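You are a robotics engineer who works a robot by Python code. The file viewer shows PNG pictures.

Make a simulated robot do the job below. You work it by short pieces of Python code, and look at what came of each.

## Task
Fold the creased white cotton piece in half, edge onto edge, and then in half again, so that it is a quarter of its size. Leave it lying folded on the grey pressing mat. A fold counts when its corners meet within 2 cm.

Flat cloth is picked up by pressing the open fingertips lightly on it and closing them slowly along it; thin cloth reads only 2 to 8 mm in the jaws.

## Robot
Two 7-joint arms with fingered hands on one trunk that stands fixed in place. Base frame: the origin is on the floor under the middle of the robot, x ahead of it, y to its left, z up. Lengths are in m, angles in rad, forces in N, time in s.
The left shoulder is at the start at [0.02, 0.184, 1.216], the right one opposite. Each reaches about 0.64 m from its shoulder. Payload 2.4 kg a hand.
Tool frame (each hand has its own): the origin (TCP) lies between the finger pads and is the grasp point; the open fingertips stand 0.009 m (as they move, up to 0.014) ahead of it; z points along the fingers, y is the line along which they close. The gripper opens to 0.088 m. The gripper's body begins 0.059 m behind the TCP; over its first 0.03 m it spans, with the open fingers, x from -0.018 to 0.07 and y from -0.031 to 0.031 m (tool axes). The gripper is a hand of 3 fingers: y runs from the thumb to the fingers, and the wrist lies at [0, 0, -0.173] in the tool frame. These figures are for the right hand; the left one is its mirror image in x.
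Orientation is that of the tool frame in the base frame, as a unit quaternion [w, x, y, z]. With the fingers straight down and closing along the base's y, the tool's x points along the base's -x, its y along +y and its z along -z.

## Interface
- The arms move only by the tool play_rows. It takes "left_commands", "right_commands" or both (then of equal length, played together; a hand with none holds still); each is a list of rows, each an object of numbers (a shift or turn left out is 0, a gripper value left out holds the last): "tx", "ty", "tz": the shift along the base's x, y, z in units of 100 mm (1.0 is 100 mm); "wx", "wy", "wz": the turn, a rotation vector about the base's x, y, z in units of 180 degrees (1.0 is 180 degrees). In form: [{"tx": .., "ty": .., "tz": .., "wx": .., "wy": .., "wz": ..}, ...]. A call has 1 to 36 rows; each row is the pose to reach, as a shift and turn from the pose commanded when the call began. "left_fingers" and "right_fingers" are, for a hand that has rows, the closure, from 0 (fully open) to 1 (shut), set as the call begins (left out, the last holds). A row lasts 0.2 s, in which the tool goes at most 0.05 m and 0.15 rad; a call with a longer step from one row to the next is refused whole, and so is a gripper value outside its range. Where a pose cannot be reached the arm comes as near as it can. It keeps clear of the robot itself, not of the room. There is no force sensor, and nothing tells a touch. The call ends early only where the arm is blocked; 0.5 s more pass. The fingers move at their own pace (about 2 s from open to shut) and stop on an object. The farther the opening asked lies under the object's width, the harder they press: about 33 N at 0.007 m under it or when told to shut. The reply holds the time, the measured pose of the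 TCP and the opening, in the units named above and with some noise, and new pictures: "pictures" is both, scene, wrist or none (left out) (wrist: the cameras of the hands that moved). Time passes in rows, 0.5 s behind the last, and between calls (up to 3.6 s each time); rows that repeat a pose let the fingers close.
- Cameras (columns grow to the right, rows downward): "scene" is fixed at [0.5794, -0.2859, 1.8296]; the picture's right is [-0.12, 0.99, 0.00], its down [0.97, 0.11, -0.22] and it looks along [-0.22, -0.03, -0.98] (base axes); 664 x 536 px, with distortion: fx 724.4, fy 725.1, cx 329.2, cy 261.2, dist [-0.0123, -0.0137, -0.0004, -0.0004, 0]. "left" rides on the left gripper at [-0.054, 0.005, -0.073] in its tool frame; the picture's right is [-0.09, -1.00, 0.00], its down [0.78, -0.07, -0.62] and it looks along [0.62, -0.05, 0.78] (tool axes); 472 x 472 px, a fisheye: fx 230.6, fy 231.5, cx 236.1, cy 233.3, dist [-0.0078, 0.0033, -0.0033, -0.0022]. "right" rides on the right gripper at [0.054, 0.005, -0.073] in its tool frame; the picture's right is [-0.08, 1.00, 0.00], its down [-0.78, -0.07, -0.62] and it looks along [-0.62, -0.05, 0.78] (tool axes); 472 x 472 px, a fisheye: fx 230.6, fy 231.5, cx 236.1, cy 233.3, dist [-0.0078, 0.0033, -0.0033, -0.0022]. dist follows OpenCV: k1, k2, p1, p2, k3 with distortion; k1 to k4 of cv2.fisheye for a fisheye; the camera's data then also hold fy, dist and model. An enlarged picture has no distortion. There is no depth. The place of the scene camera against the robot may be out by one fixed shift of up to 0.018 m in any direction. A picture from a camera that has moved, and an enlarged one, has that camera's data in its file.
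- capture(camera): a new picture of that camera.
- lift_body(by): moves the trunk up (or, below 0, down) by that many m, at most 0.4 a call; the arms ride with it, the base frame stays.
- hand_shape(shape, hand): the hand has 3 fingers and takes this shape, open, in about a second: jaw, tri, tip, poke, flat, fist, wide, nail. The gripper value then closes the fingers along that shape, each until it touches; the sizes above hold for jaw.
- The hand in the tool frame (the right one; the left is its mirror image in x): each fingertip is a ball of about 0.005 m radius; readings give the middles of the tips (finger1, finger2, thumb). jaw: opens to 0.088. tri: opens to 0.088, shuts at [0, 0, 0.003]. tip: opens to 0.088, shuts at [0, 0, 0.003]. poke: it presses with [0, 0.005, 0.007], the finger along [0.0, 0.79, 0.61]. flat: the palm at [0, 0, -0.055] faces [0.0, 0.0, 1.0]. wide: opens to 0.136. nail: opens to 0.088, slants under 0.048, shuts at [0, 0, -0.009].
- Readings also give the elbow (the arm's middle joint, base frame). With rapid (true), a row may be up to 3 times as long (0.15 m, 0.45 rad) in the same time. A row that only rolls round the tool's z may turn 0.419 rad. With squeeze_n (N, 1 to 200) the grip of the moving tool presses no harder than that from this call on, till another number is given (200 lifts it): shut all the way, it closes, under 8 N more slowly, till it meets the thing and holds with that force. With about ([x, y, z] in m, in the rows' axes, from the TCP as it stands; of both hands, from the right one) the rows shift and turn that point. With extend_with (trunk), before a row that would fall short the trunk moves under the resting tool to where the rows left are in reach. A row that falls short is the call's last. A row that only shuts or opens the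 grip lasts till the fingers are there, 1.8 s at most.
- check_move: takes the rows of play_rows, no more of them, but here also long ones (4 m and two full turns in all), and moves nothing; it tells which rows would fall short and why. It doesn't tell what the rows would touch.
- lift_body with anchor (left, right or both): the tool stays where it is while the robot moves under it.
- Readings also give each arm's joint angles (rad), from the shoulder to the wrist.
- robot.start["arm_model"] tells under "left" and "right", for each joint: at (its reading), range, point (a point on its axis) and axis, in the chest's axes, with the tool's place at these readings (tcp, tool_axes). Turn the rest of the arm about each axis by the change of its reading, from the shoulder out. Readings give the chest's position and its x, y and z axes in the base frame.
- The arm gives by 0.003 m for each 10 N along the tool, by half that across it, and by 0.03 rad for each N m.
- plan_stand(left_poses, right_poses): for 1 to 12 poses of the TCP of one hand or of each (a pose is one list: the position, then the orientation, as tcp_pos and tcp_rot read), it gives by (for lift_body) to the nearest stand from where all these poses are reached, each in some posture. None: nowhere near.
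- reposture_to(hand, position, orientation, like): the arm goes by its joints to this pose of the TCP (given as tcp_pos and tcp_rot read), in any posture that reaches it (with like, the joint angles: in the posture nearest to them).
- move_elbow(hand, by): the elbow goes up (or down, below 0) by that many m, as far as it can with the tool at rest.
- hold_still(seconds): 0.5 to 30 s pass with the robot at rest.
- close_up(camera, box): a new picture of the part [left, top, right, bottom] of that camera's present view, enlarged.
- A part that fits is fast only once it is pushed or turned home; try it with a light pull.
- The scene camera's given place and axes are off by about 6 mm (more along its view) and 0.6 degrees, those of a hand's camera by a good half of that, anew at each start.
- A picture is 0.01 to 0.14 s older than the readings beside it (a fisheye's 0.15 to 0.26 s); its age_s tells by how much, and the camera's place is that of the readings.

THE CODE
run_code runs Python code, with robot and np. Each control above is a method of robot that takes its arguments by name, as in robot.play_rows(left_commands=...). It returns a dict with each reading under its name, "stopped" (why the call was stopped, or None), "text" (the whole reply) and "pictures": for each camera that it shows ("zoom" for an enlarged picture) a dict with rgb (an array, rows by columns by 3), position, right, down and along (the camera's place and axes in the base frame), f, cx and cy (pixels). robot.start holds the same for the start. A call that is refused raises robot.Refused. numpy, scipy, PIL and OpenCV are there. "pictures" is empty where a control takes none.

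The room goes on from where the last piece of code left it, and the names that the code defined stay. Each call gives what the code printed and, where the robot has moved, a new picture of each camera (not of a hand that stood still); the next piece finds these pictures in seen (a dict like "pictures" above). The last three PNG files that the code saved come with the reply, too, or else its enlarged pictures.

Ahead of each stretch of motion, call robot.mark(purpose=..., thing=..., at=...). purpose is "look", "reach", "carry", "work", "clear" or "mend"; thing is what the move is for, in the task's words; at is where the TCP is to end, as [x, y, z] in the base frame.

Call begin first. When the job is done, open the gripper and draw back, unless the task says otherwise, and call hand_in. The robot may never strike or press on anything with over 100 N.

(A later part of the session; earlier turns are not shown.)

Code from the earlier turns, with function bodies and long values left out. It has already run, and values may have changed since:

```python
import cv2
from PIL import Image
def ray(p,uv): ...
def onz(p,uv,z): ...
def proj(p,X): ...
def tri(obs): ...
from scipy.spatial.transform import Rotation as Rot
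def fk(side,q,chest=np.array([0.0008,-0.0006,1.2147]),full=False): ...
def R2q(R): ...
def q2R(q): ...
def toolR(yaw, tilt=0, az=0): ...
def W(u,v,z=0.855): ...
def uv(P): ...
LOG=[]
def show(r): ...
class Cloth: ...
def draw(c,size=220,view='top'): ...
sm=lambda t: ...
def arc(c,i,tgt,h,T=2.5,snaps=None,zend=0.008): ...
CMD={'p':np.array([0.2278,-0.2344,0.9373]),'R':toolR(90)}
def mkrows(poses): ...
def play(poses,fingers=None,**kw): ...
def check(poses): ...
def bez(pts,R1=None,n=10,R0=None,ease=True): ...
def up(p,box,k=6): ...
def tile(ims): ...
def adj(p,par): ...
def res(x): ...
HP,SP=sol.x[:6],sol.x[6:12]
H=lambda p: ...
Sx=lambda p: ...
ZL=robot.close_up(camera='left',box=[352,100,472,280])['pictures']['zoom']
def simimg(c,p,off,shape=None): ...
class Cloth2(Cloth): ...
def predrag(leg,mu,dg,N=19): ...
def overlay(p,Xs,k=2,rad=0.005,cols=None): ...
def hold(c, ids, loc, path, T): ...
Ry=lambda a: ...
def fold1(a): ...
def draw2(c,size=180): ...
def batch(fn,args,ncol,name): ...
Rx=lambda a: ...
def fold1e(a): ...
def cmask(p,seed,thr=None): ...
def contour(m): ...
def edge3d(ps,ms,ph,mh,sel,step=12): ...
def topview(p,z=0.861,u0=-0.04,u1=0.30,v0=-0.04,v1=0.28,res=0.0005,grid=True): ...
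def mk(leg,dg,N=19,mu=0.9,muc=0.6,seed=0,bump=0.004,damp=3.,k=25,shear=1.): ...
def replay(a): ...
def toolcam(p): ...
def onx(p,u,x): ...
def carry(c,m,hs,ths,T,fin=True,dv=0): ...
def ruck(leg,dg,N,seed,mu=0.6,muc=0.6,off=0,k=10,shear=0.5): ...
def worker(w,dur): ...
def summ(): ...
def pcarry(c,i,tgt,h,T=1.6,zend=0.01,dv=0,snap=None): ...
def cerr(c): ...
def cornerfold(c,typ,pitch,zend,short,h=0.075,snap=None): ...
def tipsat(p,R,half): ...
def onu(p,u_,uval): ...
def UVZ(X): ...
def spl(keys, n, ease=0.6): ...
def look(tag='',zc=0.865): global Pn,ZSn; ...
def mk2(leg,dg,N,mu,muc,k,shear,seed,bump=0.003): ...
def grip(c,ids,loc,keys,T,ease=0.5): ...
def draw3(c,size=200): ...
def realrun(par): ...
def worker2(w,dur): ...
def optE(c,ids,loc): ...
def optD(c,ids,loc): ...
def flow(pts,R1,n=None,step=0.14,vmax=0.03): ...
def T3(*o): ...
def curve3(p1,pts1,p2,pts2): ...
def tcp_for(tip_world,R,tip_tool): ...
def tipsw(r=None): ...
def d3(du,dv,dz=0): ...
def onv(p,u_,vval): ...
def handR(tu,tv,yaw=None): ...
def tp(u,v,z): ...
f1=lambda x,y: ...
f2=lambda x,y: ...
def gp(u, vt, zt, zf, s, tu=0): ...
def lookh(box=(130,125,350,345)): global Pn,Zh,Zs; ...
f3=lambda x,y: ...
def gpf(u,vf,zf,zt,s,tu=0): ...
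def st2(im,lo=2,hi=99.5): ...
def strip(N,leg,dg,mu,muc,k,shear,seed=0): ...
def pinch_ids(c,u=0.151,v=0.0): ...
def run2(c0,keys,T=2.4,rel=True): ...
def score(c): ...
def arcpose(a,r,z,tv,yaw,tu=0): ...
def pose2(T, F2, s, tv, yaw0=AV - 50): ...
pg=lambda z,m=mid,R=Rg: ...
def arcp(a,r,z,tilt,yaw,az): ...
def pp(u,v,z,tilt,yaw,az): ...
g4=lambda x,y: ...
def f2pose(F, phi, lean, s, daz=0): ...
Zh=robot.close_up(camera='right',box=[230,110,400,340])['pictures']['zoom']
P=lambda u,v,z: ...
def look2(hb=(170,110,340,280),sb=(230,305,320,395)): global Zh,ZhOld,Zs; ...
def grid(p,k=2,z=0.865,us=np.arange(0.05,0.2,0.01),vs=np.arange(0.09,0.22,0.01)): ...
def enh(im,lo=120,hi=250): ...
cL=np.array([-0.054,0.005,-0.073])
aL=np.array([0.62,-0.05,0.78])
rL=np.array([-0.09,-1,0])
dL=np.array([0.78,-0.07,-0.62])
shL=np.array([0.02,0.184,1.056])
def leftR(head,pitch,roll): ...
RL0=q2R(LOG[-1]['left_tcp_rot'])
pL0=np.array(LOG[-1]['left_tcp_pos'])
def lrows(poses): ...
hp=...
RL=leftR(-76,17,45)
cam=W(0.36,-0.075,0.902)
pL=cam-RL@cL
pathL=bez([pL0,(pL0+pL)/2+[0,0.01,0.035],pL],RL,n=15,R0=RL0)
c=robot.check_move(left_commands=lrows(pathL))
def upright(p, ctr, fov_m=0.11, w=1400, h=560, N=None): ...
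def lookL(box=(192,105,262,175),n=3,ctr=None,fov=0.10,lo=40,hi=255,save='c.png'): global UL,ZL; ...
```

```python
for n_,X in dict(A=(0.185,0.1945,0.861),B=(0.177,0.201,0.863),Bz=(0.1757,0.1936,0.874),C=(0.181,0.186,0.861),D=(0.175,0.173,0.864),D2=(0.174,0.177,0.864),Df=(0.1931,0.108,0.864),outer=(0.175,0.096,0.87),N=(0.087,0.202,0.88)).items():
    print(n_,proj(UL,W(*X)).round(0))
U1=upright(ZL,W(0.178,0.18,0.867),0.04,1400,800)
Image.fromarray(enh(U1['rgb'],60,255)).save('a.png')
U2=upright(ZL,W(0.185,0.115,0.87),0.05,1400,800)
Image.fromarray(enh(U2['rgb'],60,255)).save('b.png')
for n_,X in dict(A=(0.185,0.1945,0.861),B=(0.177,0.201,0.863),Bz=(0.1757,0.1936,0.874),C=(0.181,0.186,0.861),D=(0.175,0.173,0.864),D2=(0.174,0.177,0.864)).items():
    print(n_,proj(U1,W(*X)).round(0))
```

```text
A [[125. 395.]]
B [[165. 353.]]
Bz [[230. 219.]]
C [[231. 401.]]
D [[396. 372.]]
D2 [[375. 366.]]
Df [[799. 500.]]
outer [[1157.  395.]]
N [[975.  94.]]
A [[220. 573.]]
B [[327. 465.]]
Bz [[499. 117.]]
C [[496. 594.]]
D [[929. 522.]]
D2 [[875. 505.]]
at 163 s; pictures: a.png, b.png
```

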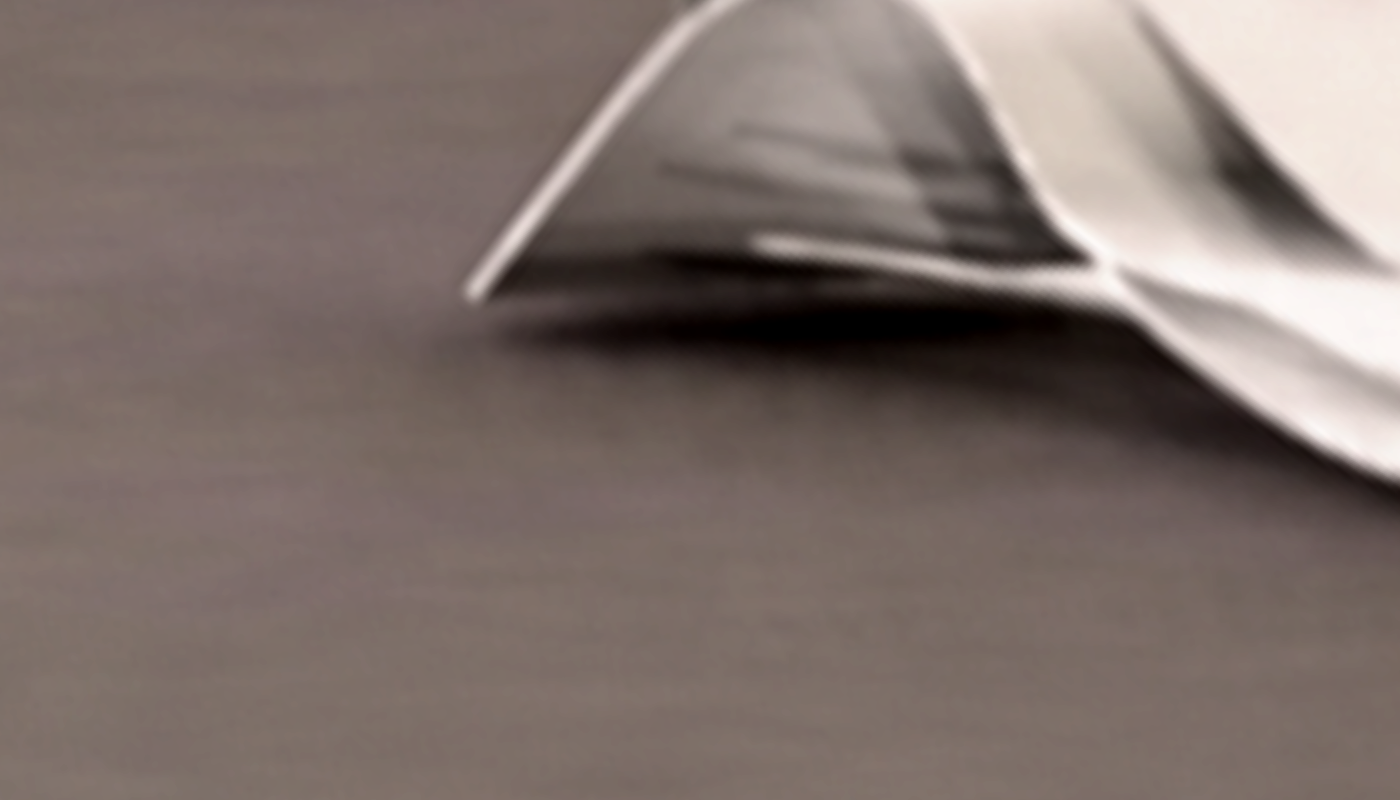

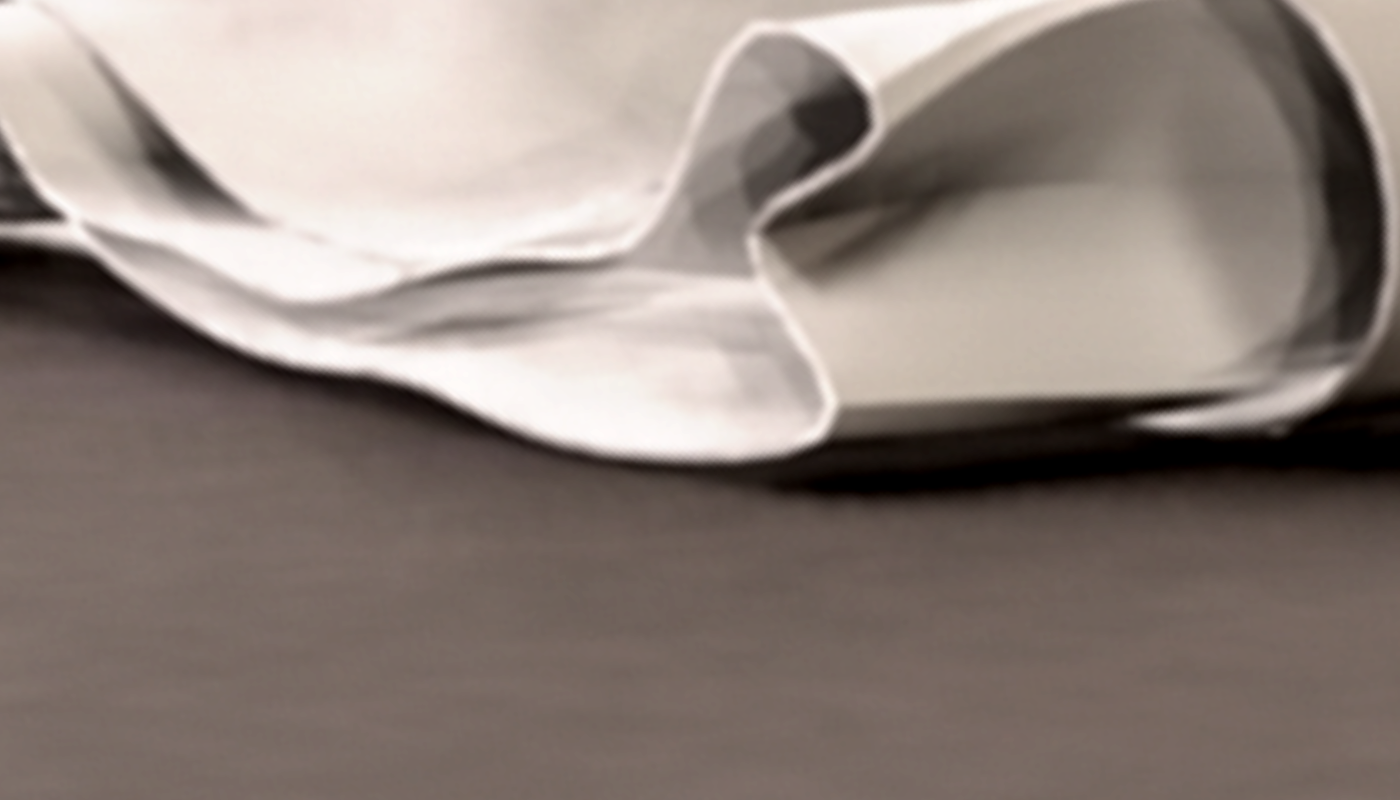

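```python
from scipy.optimize import least_squares
# calibrate left camera by a rotation so that known points match
obs=[(W(0.185,0.1945,0.8615),(222,288)),(W(0.1931,0.108,0.864),(893,392))]
def res(w):
    q=adj(UL,np.r_[0,0,0,w,0]);return np.concatenate([proj(q,X)[0]-px for X,px in obs])
w=least_squares(res,[0,0]).x;print(np.degrees(w),res(w))
B_=np.stack([UL['right'],UL['down'],UL['along']],1);RcL=Rot.from_rotvec(B_@np.r_[w,0]).as_matrix()
LPOS=ZL['position'].copy();LAX=[RcL@ZL[k] for k in('right','down','along')];LBOX=(192,105,262,175)
def Lx(p):
    q=dict(p);q['right'],q['down'],q['along']=[RcL@p[k] for k in('right','down','along')];return q
ims=[]
for i in range(6):
    Zt=robot.close_up(camera='left',box=[222,117,256,151])['pictures']['zoom'];ims.append(Zt['rgb'].astype(float))
Zt=dict(Zt);Zt['rgb']=np.mean(ims,0).astype(np.uint8)
U1=upright(Lx(Zt),W(0.178,0.175,0.867),0.04,1400,700)
im=U1['rgb'].astype(float);im=im+1.5*(im-cv2.GaussianBlur(im,(0,0),14))
Image.fromarray(enh(np.clip(im,0,255),60,255)).save('a.png')
for n_,X in dict(A=(0.185,0.1945,0.861),C=(0.181,0.186,0.862),D=(0.175,0.173,0.864),D2=(0.174,0.177,0.864),D3=(0.178,0.177,0.864),e=(0.185,0.156,0.864)).items():
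    print(n_,proj(U1,W(*X)).round(0))
```

```text
[-1.42486314 -1.29907087] [-0.9941693  -4.09909304  0.99150985  4.08740316]
A [[126. 505.]]
C [[398. 491.]]
D [[826. 454.]]
D2 [[772. 437.]]
D3 [[659. 447.]]
e [[901. 545.]]
at 163 s; pictures: a.png
```

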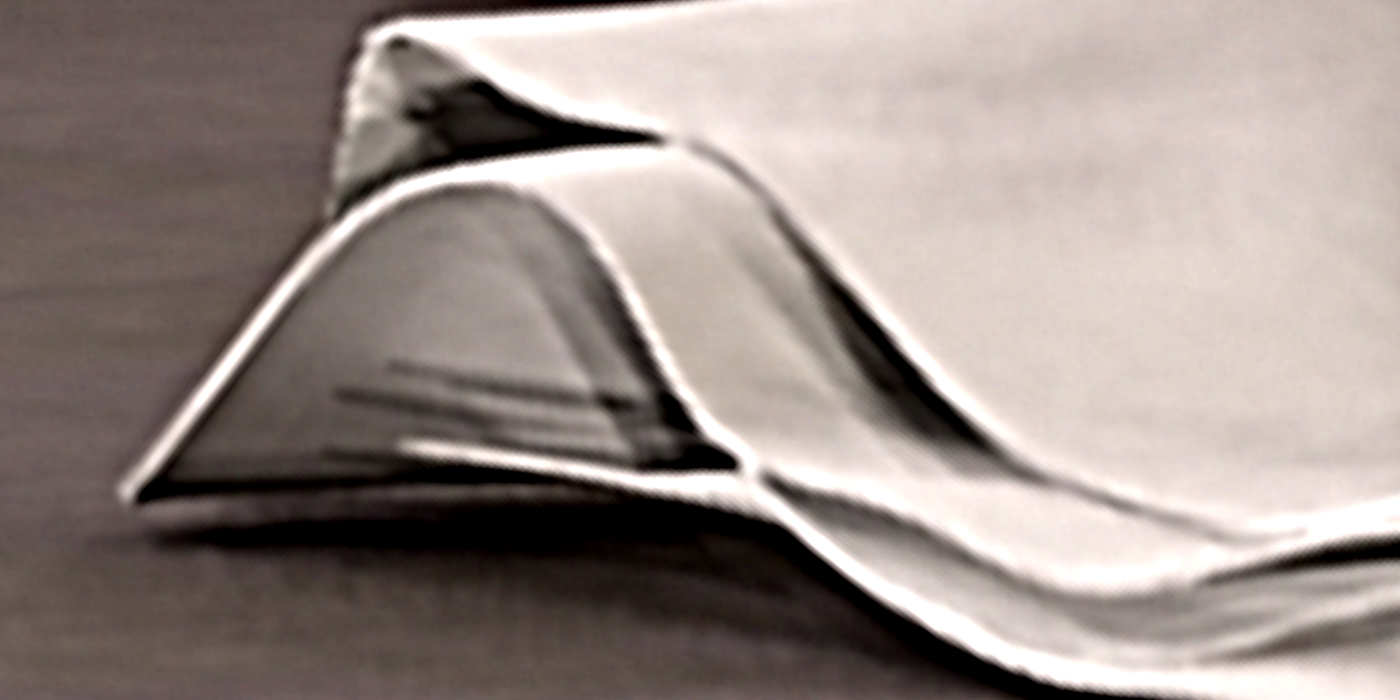

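```python
def lookW(save='a.png',box=(165,105,265,205),fov=0.17,ctr=None):
    global ZW,UW
    ZW=robot.close_up(camera='left',box=list(box))['pictures']['zoom']
    UW=upright(Lx(ZW),W(0.125,0.15,0.878) if ctr is None else ctr,fov,1400,500)
    if save: Image.fromarray(enh(UW['rgb'],40,255)).save(save)
lookW()
def lookN(save='b.png'):
    global ZN,UN
    ZN=robot.close_up(camera='left',box=[178,135,248,205])['pictures']['zoom']
    UN=upright(Lx(ZN),W(0.085,0.19,0.882),0.09,1400,700)
    if save: Image.fromarray(enh(UN['rgb'],90,255)).save(save)
lookN()
for n_,X in dict(N=(0.087,0.202,0.873),N2=(0.089,0.202,0.888),F=(0.063,0.208,0.863),K=(0.063,0.098,0.87)).items():
    print(n_,proj(UW,W(*X)).round(0),proj(UN,W(*X)).round(0))
Z3=robot.close_up(camera='scene',box=[200,280,270,340])['pictures']['zoom']
Image.fromarray(enh(cv2.resize(Z3['rgb'],None,fx=2,fy=2,interpolation=cv2.INTER_CUBIC),60,240)).save('c.png')
```

```text
N [[625. 251.]] [[548. 481.]]
N2 [[615. 148.]] [[525. 253.]]
F [[710. 305.]] [[735. 602.]]
K [[1345.  309.]] [[2144.  610.]]
at 163 s; pictures: a.png, b.png, c.png
```

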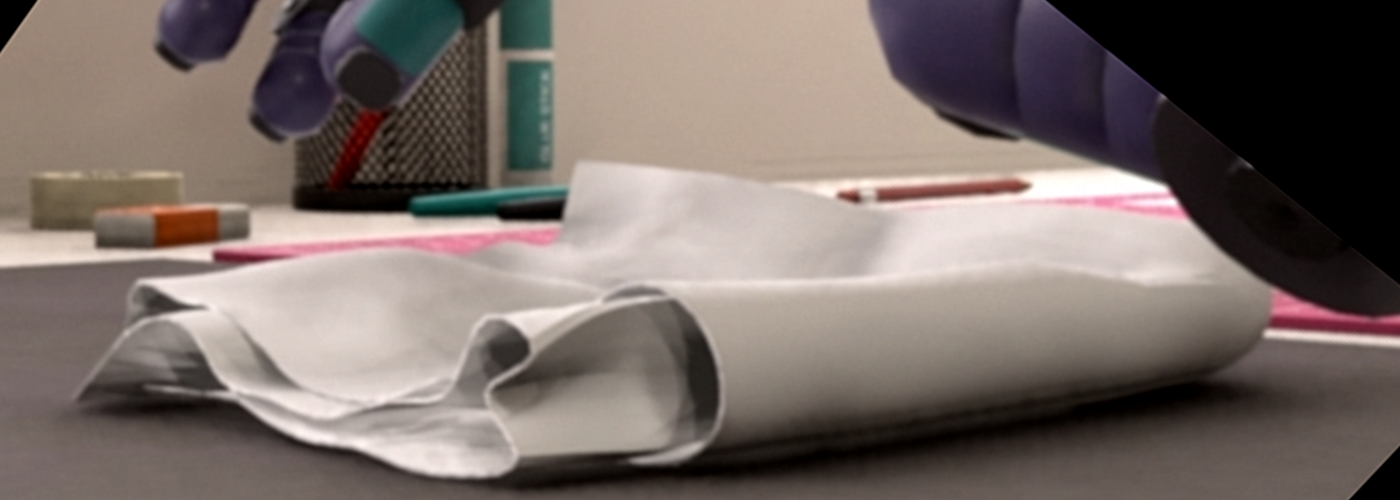

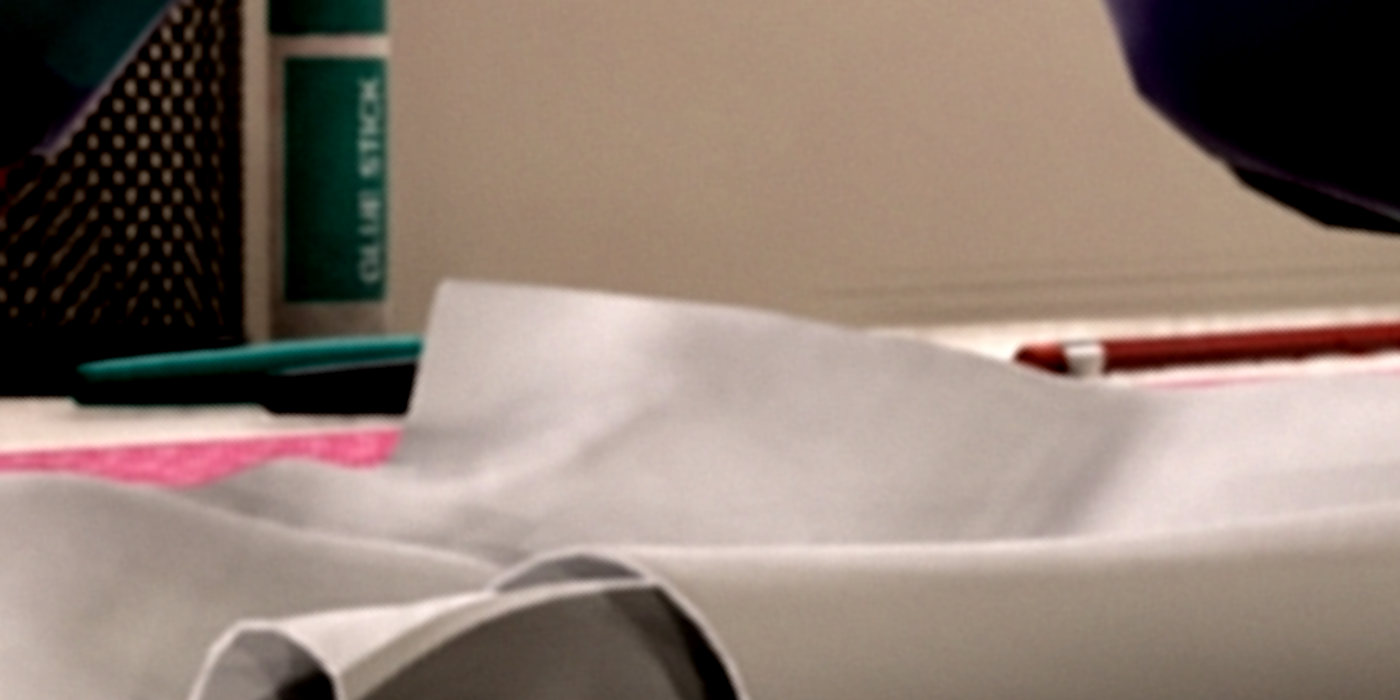

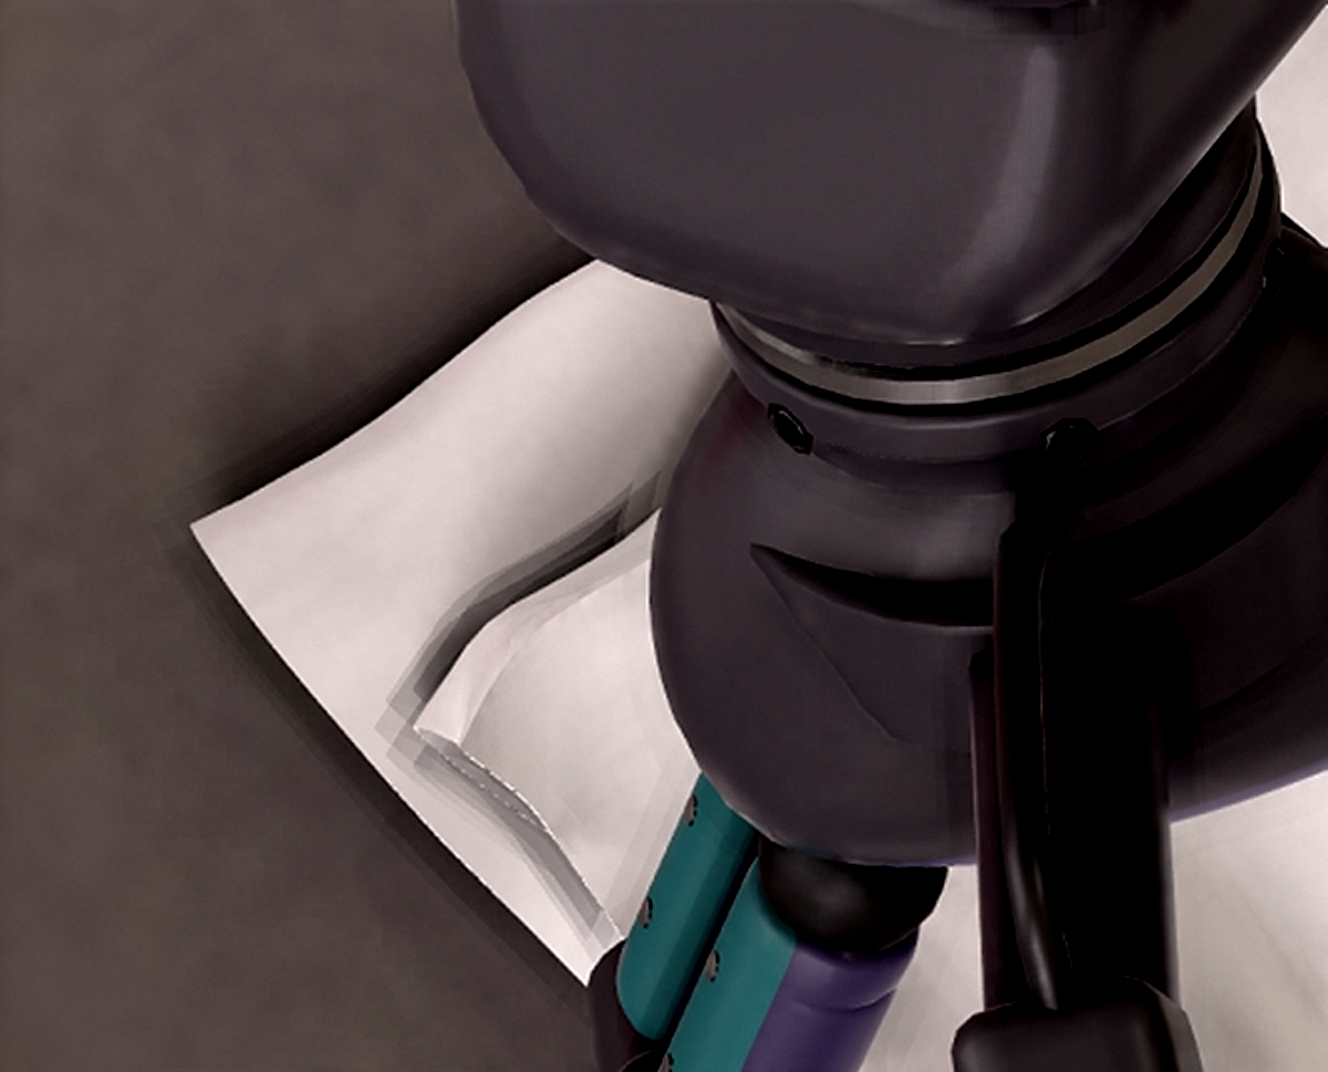

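```python
phi,lean,s=75,22,0.030
pN,RN=f2pose((0.085,0.192,0.872),phi,lean,s)
print(UVZ(tipsat(pN,RN,0.015)).round(4),np.linalg.norm(pN-0.173*RN[:,2]-np.array([0.02,-0.184,1.056])))
p1,_=f2pose((0.111,0.192,0.890),phi,lean,s)
print(np.linalg.norm(p1-0.173*RN[:,2]-np.array([0.02,-0.184,1.056])))
p0=CMD['p'].copy()
path=bez([p0,(p0+p1)/2+[0,0,0.006],p1],RN,n=10)
for p_,R_ in path: print(UVZ(tipsat(p_,R_,0.02)).round(3).tolist())
c=check(path+[(pN,RN)])
```

```text
[[0.0888 0.2061 0.8785]
 [0.085  0.1918 0.8725]
 [0.1158 0.1912 0.8755]] 0.4448716012425778
0.4543964883860126
[[0.158, 0.193, 0.909], [0.147, 0.187, 0.9], [0.17, 0.154, 0.905]]
[[0.153, 0.195, 0.909], [0.142, 0.188, 0.9], [0.168, 0.157, 0.905]]
[[0.148, 0.197, 0.908], [0.137, 0.189, 0.899], [0.166, 0.161, 0.905]]
[[0.141, 0.199, 0.907], [0.131, 0.19, 0.899], [0.163, 0.165, 0.904]]
[[0.135, 0.201, 0.905], [0.126, 0.191, 0.898], [0.16, 0.17, 0.903]]
[[0.128, 0.203, 0.904], [0.121, 0.192, 0.896], [0.157, 0.175, 0.901]]
[[0.122, 0.205, 0.902], [0.116, 0.192, 0.895], [0.154, 0.179, 0.899]]
[[0.117, 0.206, 0.9], [0.112, 0.193, 0.893], [0.151, 0.184, 0.897]]
[[0.113, 0.207, 0.898], [0.108, 0.193, 0.892], [0.149, 0.187, 0.895]]
[[0.11, 0.207, 0.896], [0.106, 0.193, 0.89], [0.147, 0.19, 0.893]]
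every row is in reach
right fingertips at the last pose, as now bent (base frame): [[0.462, -0.447, 0.878], [0.449, -0.439, 0.872], [0.483, -0.4, 0.875]]
at 163 s; pictures: scene
```

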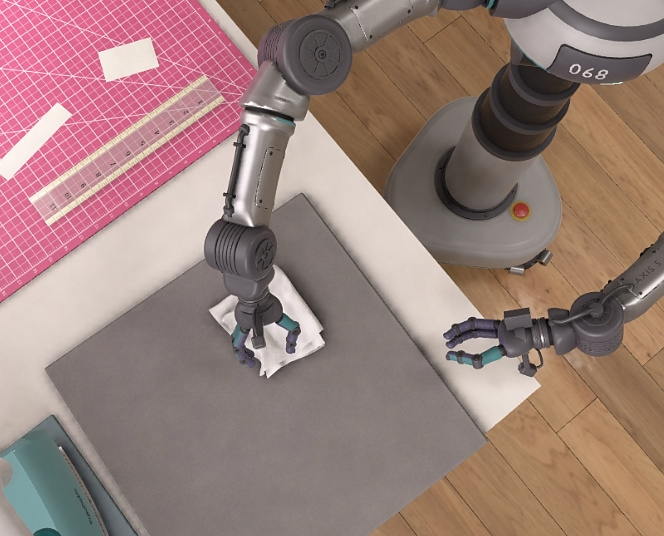

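```python
robot.mark(purpose='reach',thing='standing folded corner of the white cotton piece',at=[float(x) for x in p1])
r=play(path,fingers=0.78)
print('tips',UVZ(tipsw()).round(4))
look2(hb=(160,130,360,330),sb=(195,275,295,365))
lookW('c.png')
```

```text
t 165.2 stop None pos [0.4887, -0.4021, 0.8949] rot [0.054, 0.941, -0.278, 0.184] open 0.0203
 tips [[0.0075, 0.0144, 0.0027], [-0.0081, 0.0154, 0.0032], [0.0, -0.0168, 0.0029]] q [1.913, 0.515, 0.227, 0.66, -0.539, -0.888, 1.923] elbow [0.2276, -0.2955, 1.1016] chest [0.0002, -0.0003, 1.056]
 err mm [-1.   1.7 -1.3] deg [-0.03 -0.12 -0.11]
tips [[0.1156 0.2035 0.8952]
 [0.111  0.19   0.8889]
 [0.144  0.1889 0.8922]]
at 165 s; pictures: scene, right, a.png, b.png, c.png
```

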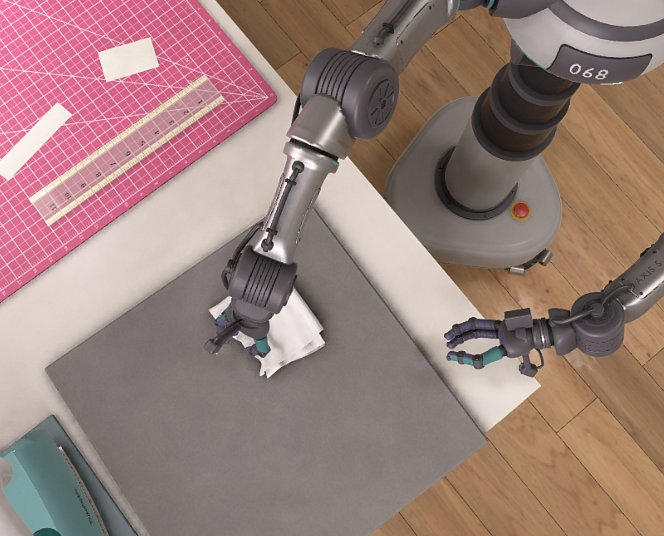

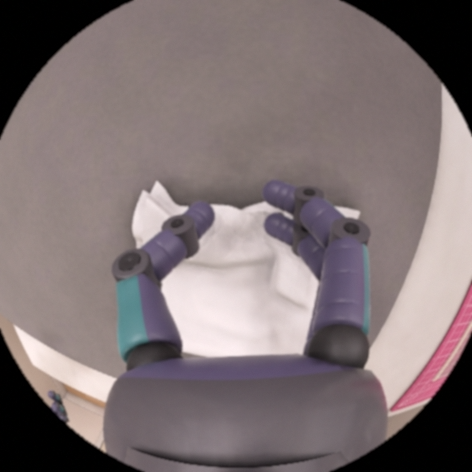

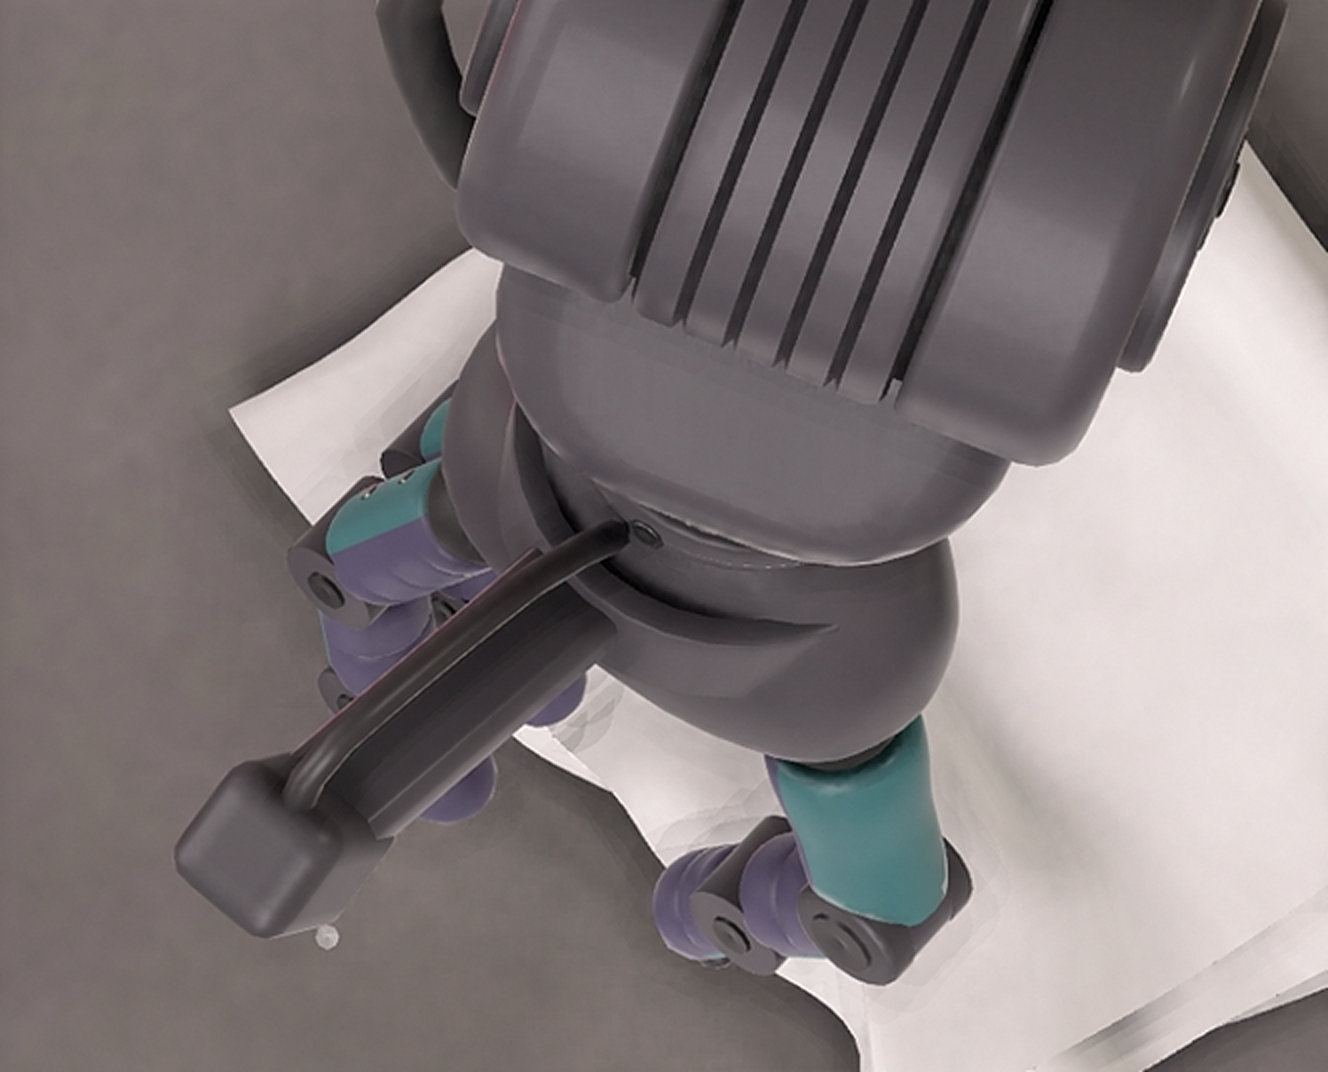

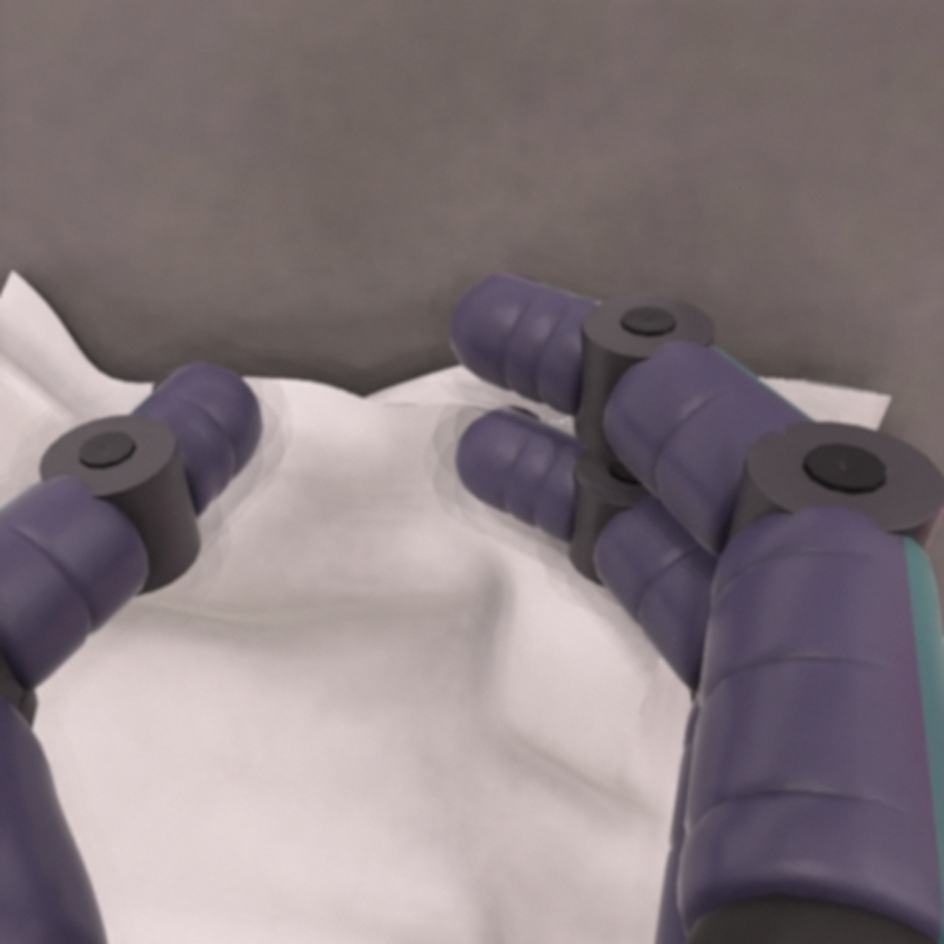

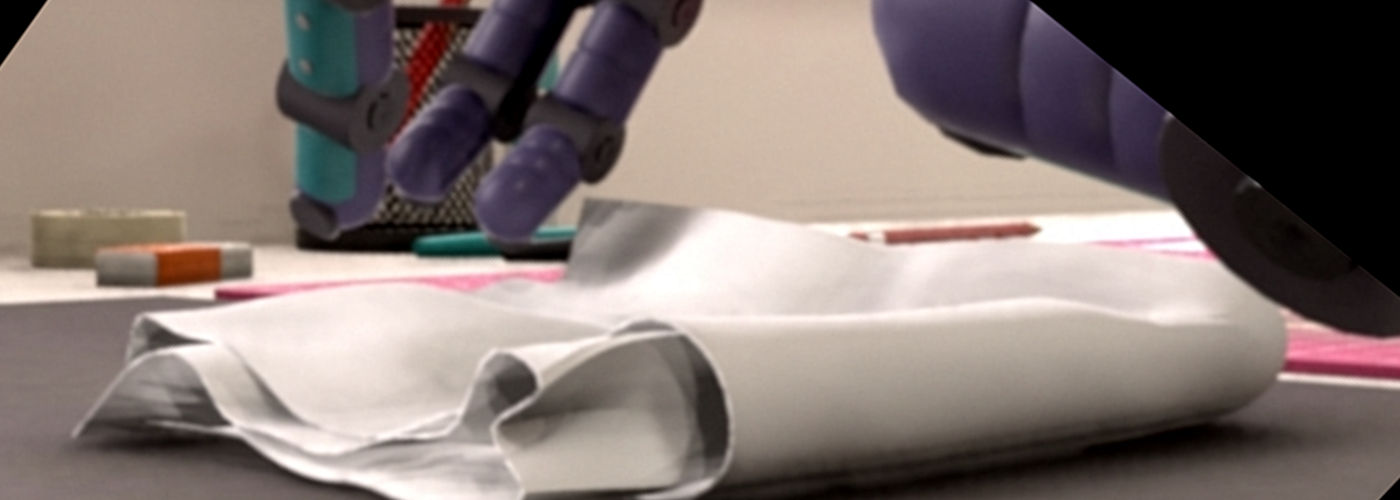

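```python
P=lambda u,v,z:f2pose((u,v,z),phi,lean,s)[0]
path=bez([CMD['p'],P(0.096,0.193,0.888),P(0.085,0.1935,0.884),P(0.085,0.1935,0.873)],n=8)
robot.mark(purpose='work',thing='standing folded corner of the white cotton piece',at=[float(x) for x in path[-1][0]])
r=play(path)
print('tips',UVZ(tipsw()).round(4))
look2(hb=(160,130,360,330),sb=(195,275,295,365))
lookW('c.png')
```

```text
t 167.0 stop None pos [0.4709, -0.423, 0.8782] rot [0.054, 0.941, -0.277, 0.184] open 0.0203
 tips [[0.0075, 0.0144, 0.0027], [-0.0081, 0.0154, 0.0032], [0.0, -0.0168, 0.0029]] q [1.958, 0.588, 0.183, 0.803, -0.562, -0.78, 1.915] elbow [0.2154, -0.3145, 1.1074] chest [0.0002, -0.0004, 1.0559]
 err mm [-0.5 -0.7 -1. ] deg [-0.05 -0.11 -0.01]
tips [[0.0884 0.2071 0.8785]
 [0.0837 0.1936 0.8722]
 [0.1168 0.1924 0.8755]]
at 167 s; pictures: scene, right, a.png, b.png, c.png
```

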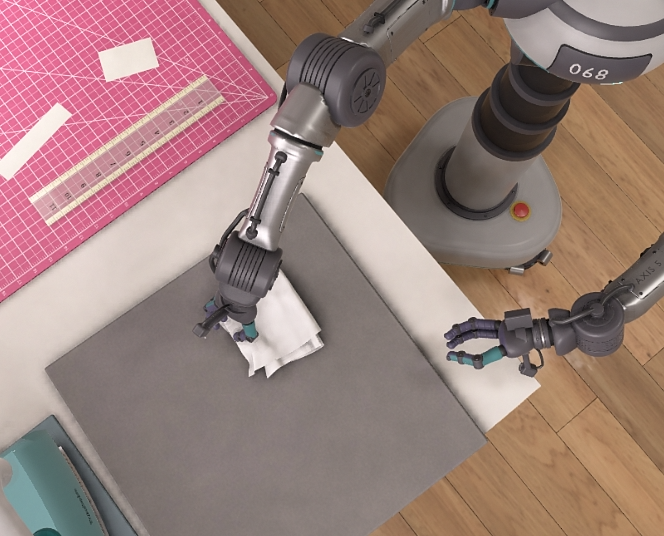

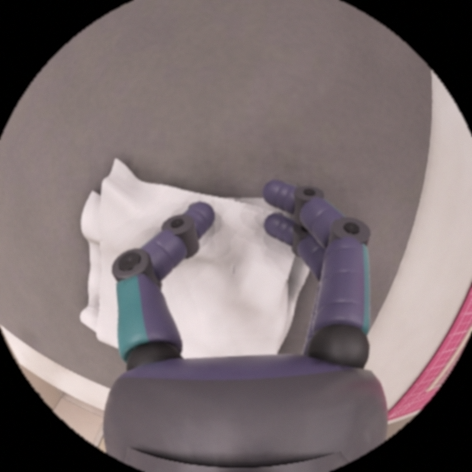

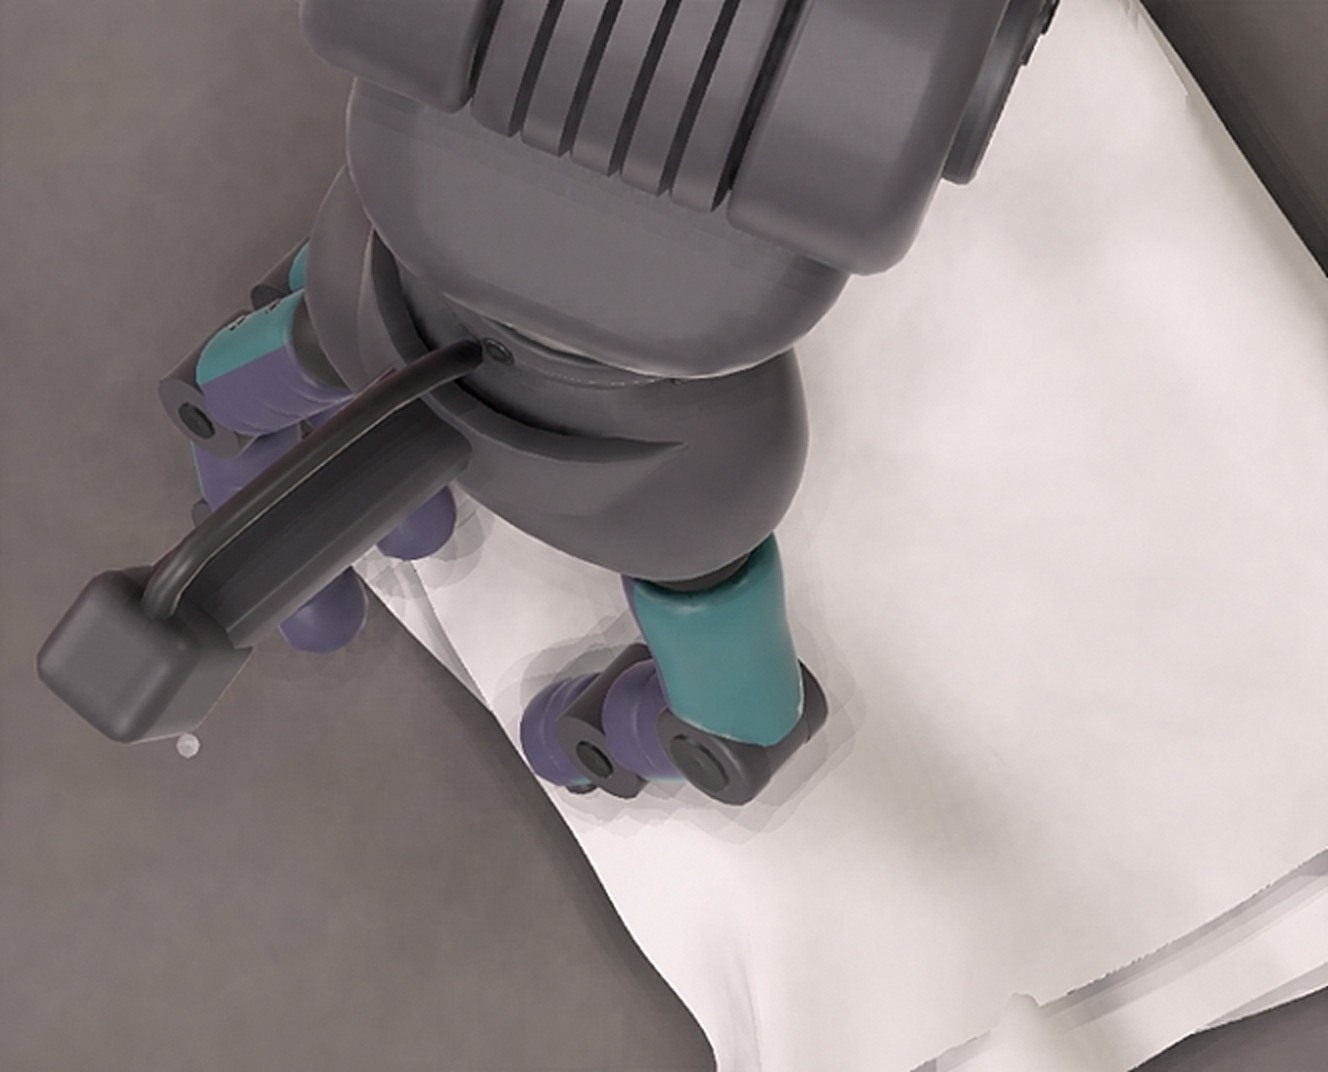

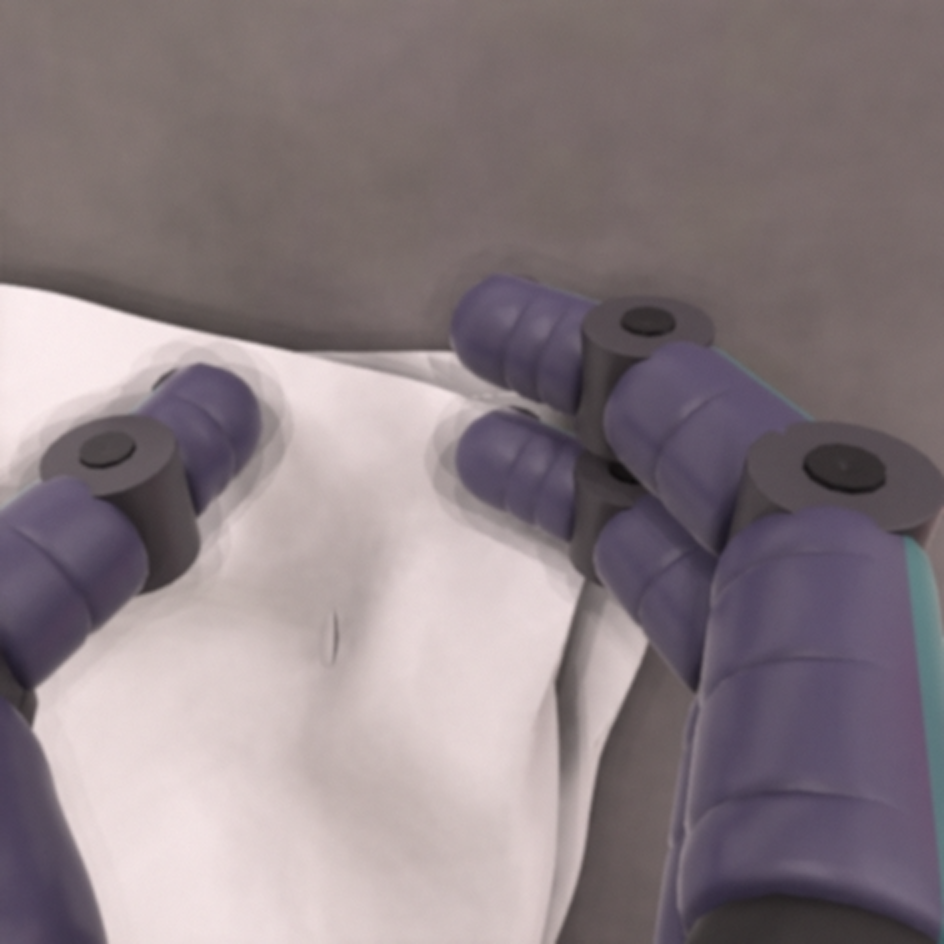

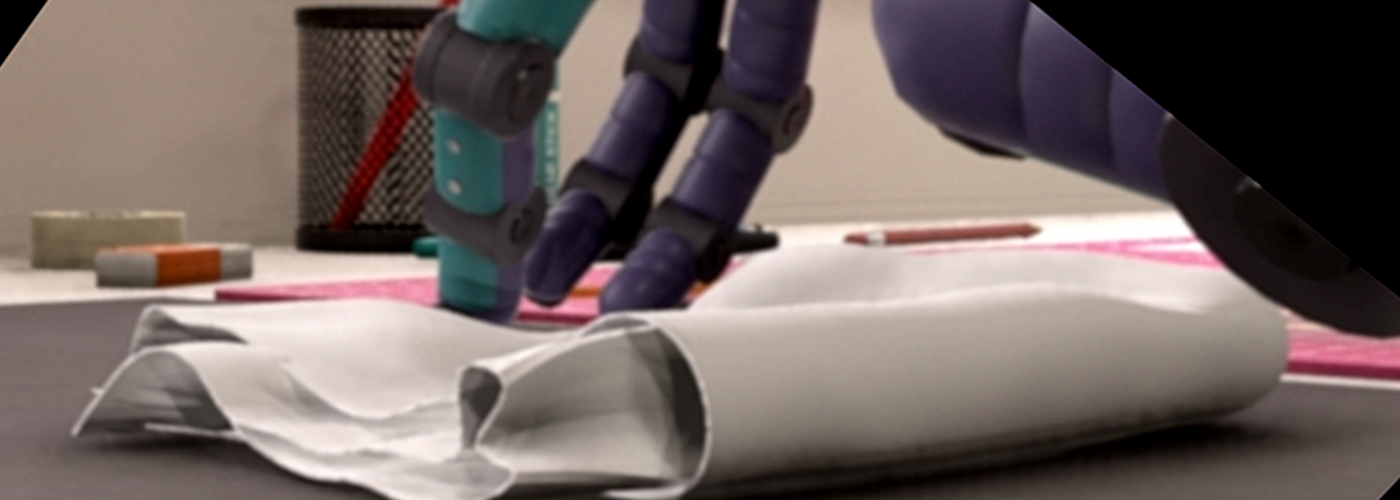

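```python
Z2=robot.close_up(camera='scene',box=[230,320,335,390])['pictures']['zoom']
Image.fromarray(enh(cv2.resize(Z2['rgb'],None,fx=2,fy=2,interpolation=cv2.INTER_CUBIC),60,245)).save('a.png')
Pn=robot.capture(camera='right')['pictures']['right']
Image.fromarray(up(Pn,(60,130,400,380),4)).save('b.png')
lookL()
print('flap crease',UVZ(onz(H(Zh),np.array([f2(*p) for p in [(585,580),(570,640),(555,690),(558,800),(548,940)]]),0.875)).round(4))
print('lower crease',UVZ(onz(H(Zh),np.array([f2(*p) for p in [(645,650),(602,750),(585,860),(560,940)]]),0.868)).round(4))
print('flap hem',UVZ(onz(H(Zh),np.array([f2(*p) for p in [(0,284),(150,318),(300,353),(420,380),(490,402)]]),0.869)).round(4))
```

```text
flap crease [[0.073  0.1837 0.875 ]
 [0.0728 0.1765 0.875 ]
 [0.0729 0.1703 0.875 ]
 [0.0691 0.1566 0.875 ]
 [0.0654 0.1371 0.875 ]]
lower crease [[0.0617 0.174  0.868 ]
 [0.0631 0.16   0.868 ]
 [0.0611 0.1441 0.868 ]
 [0.0611 0.1313 0.868 ]]
flap hem [[0.1399 0.2024 0.869 ]
 [0.1237 0.2018 0.869 ]
 [0.1073 0.201  0.869 ]
 [0.0941 0.2006 0.869 ]
 [0.0863 0.1996 0.869 ]]
at 167 s; pictures: a.png, b.png, c.png
```

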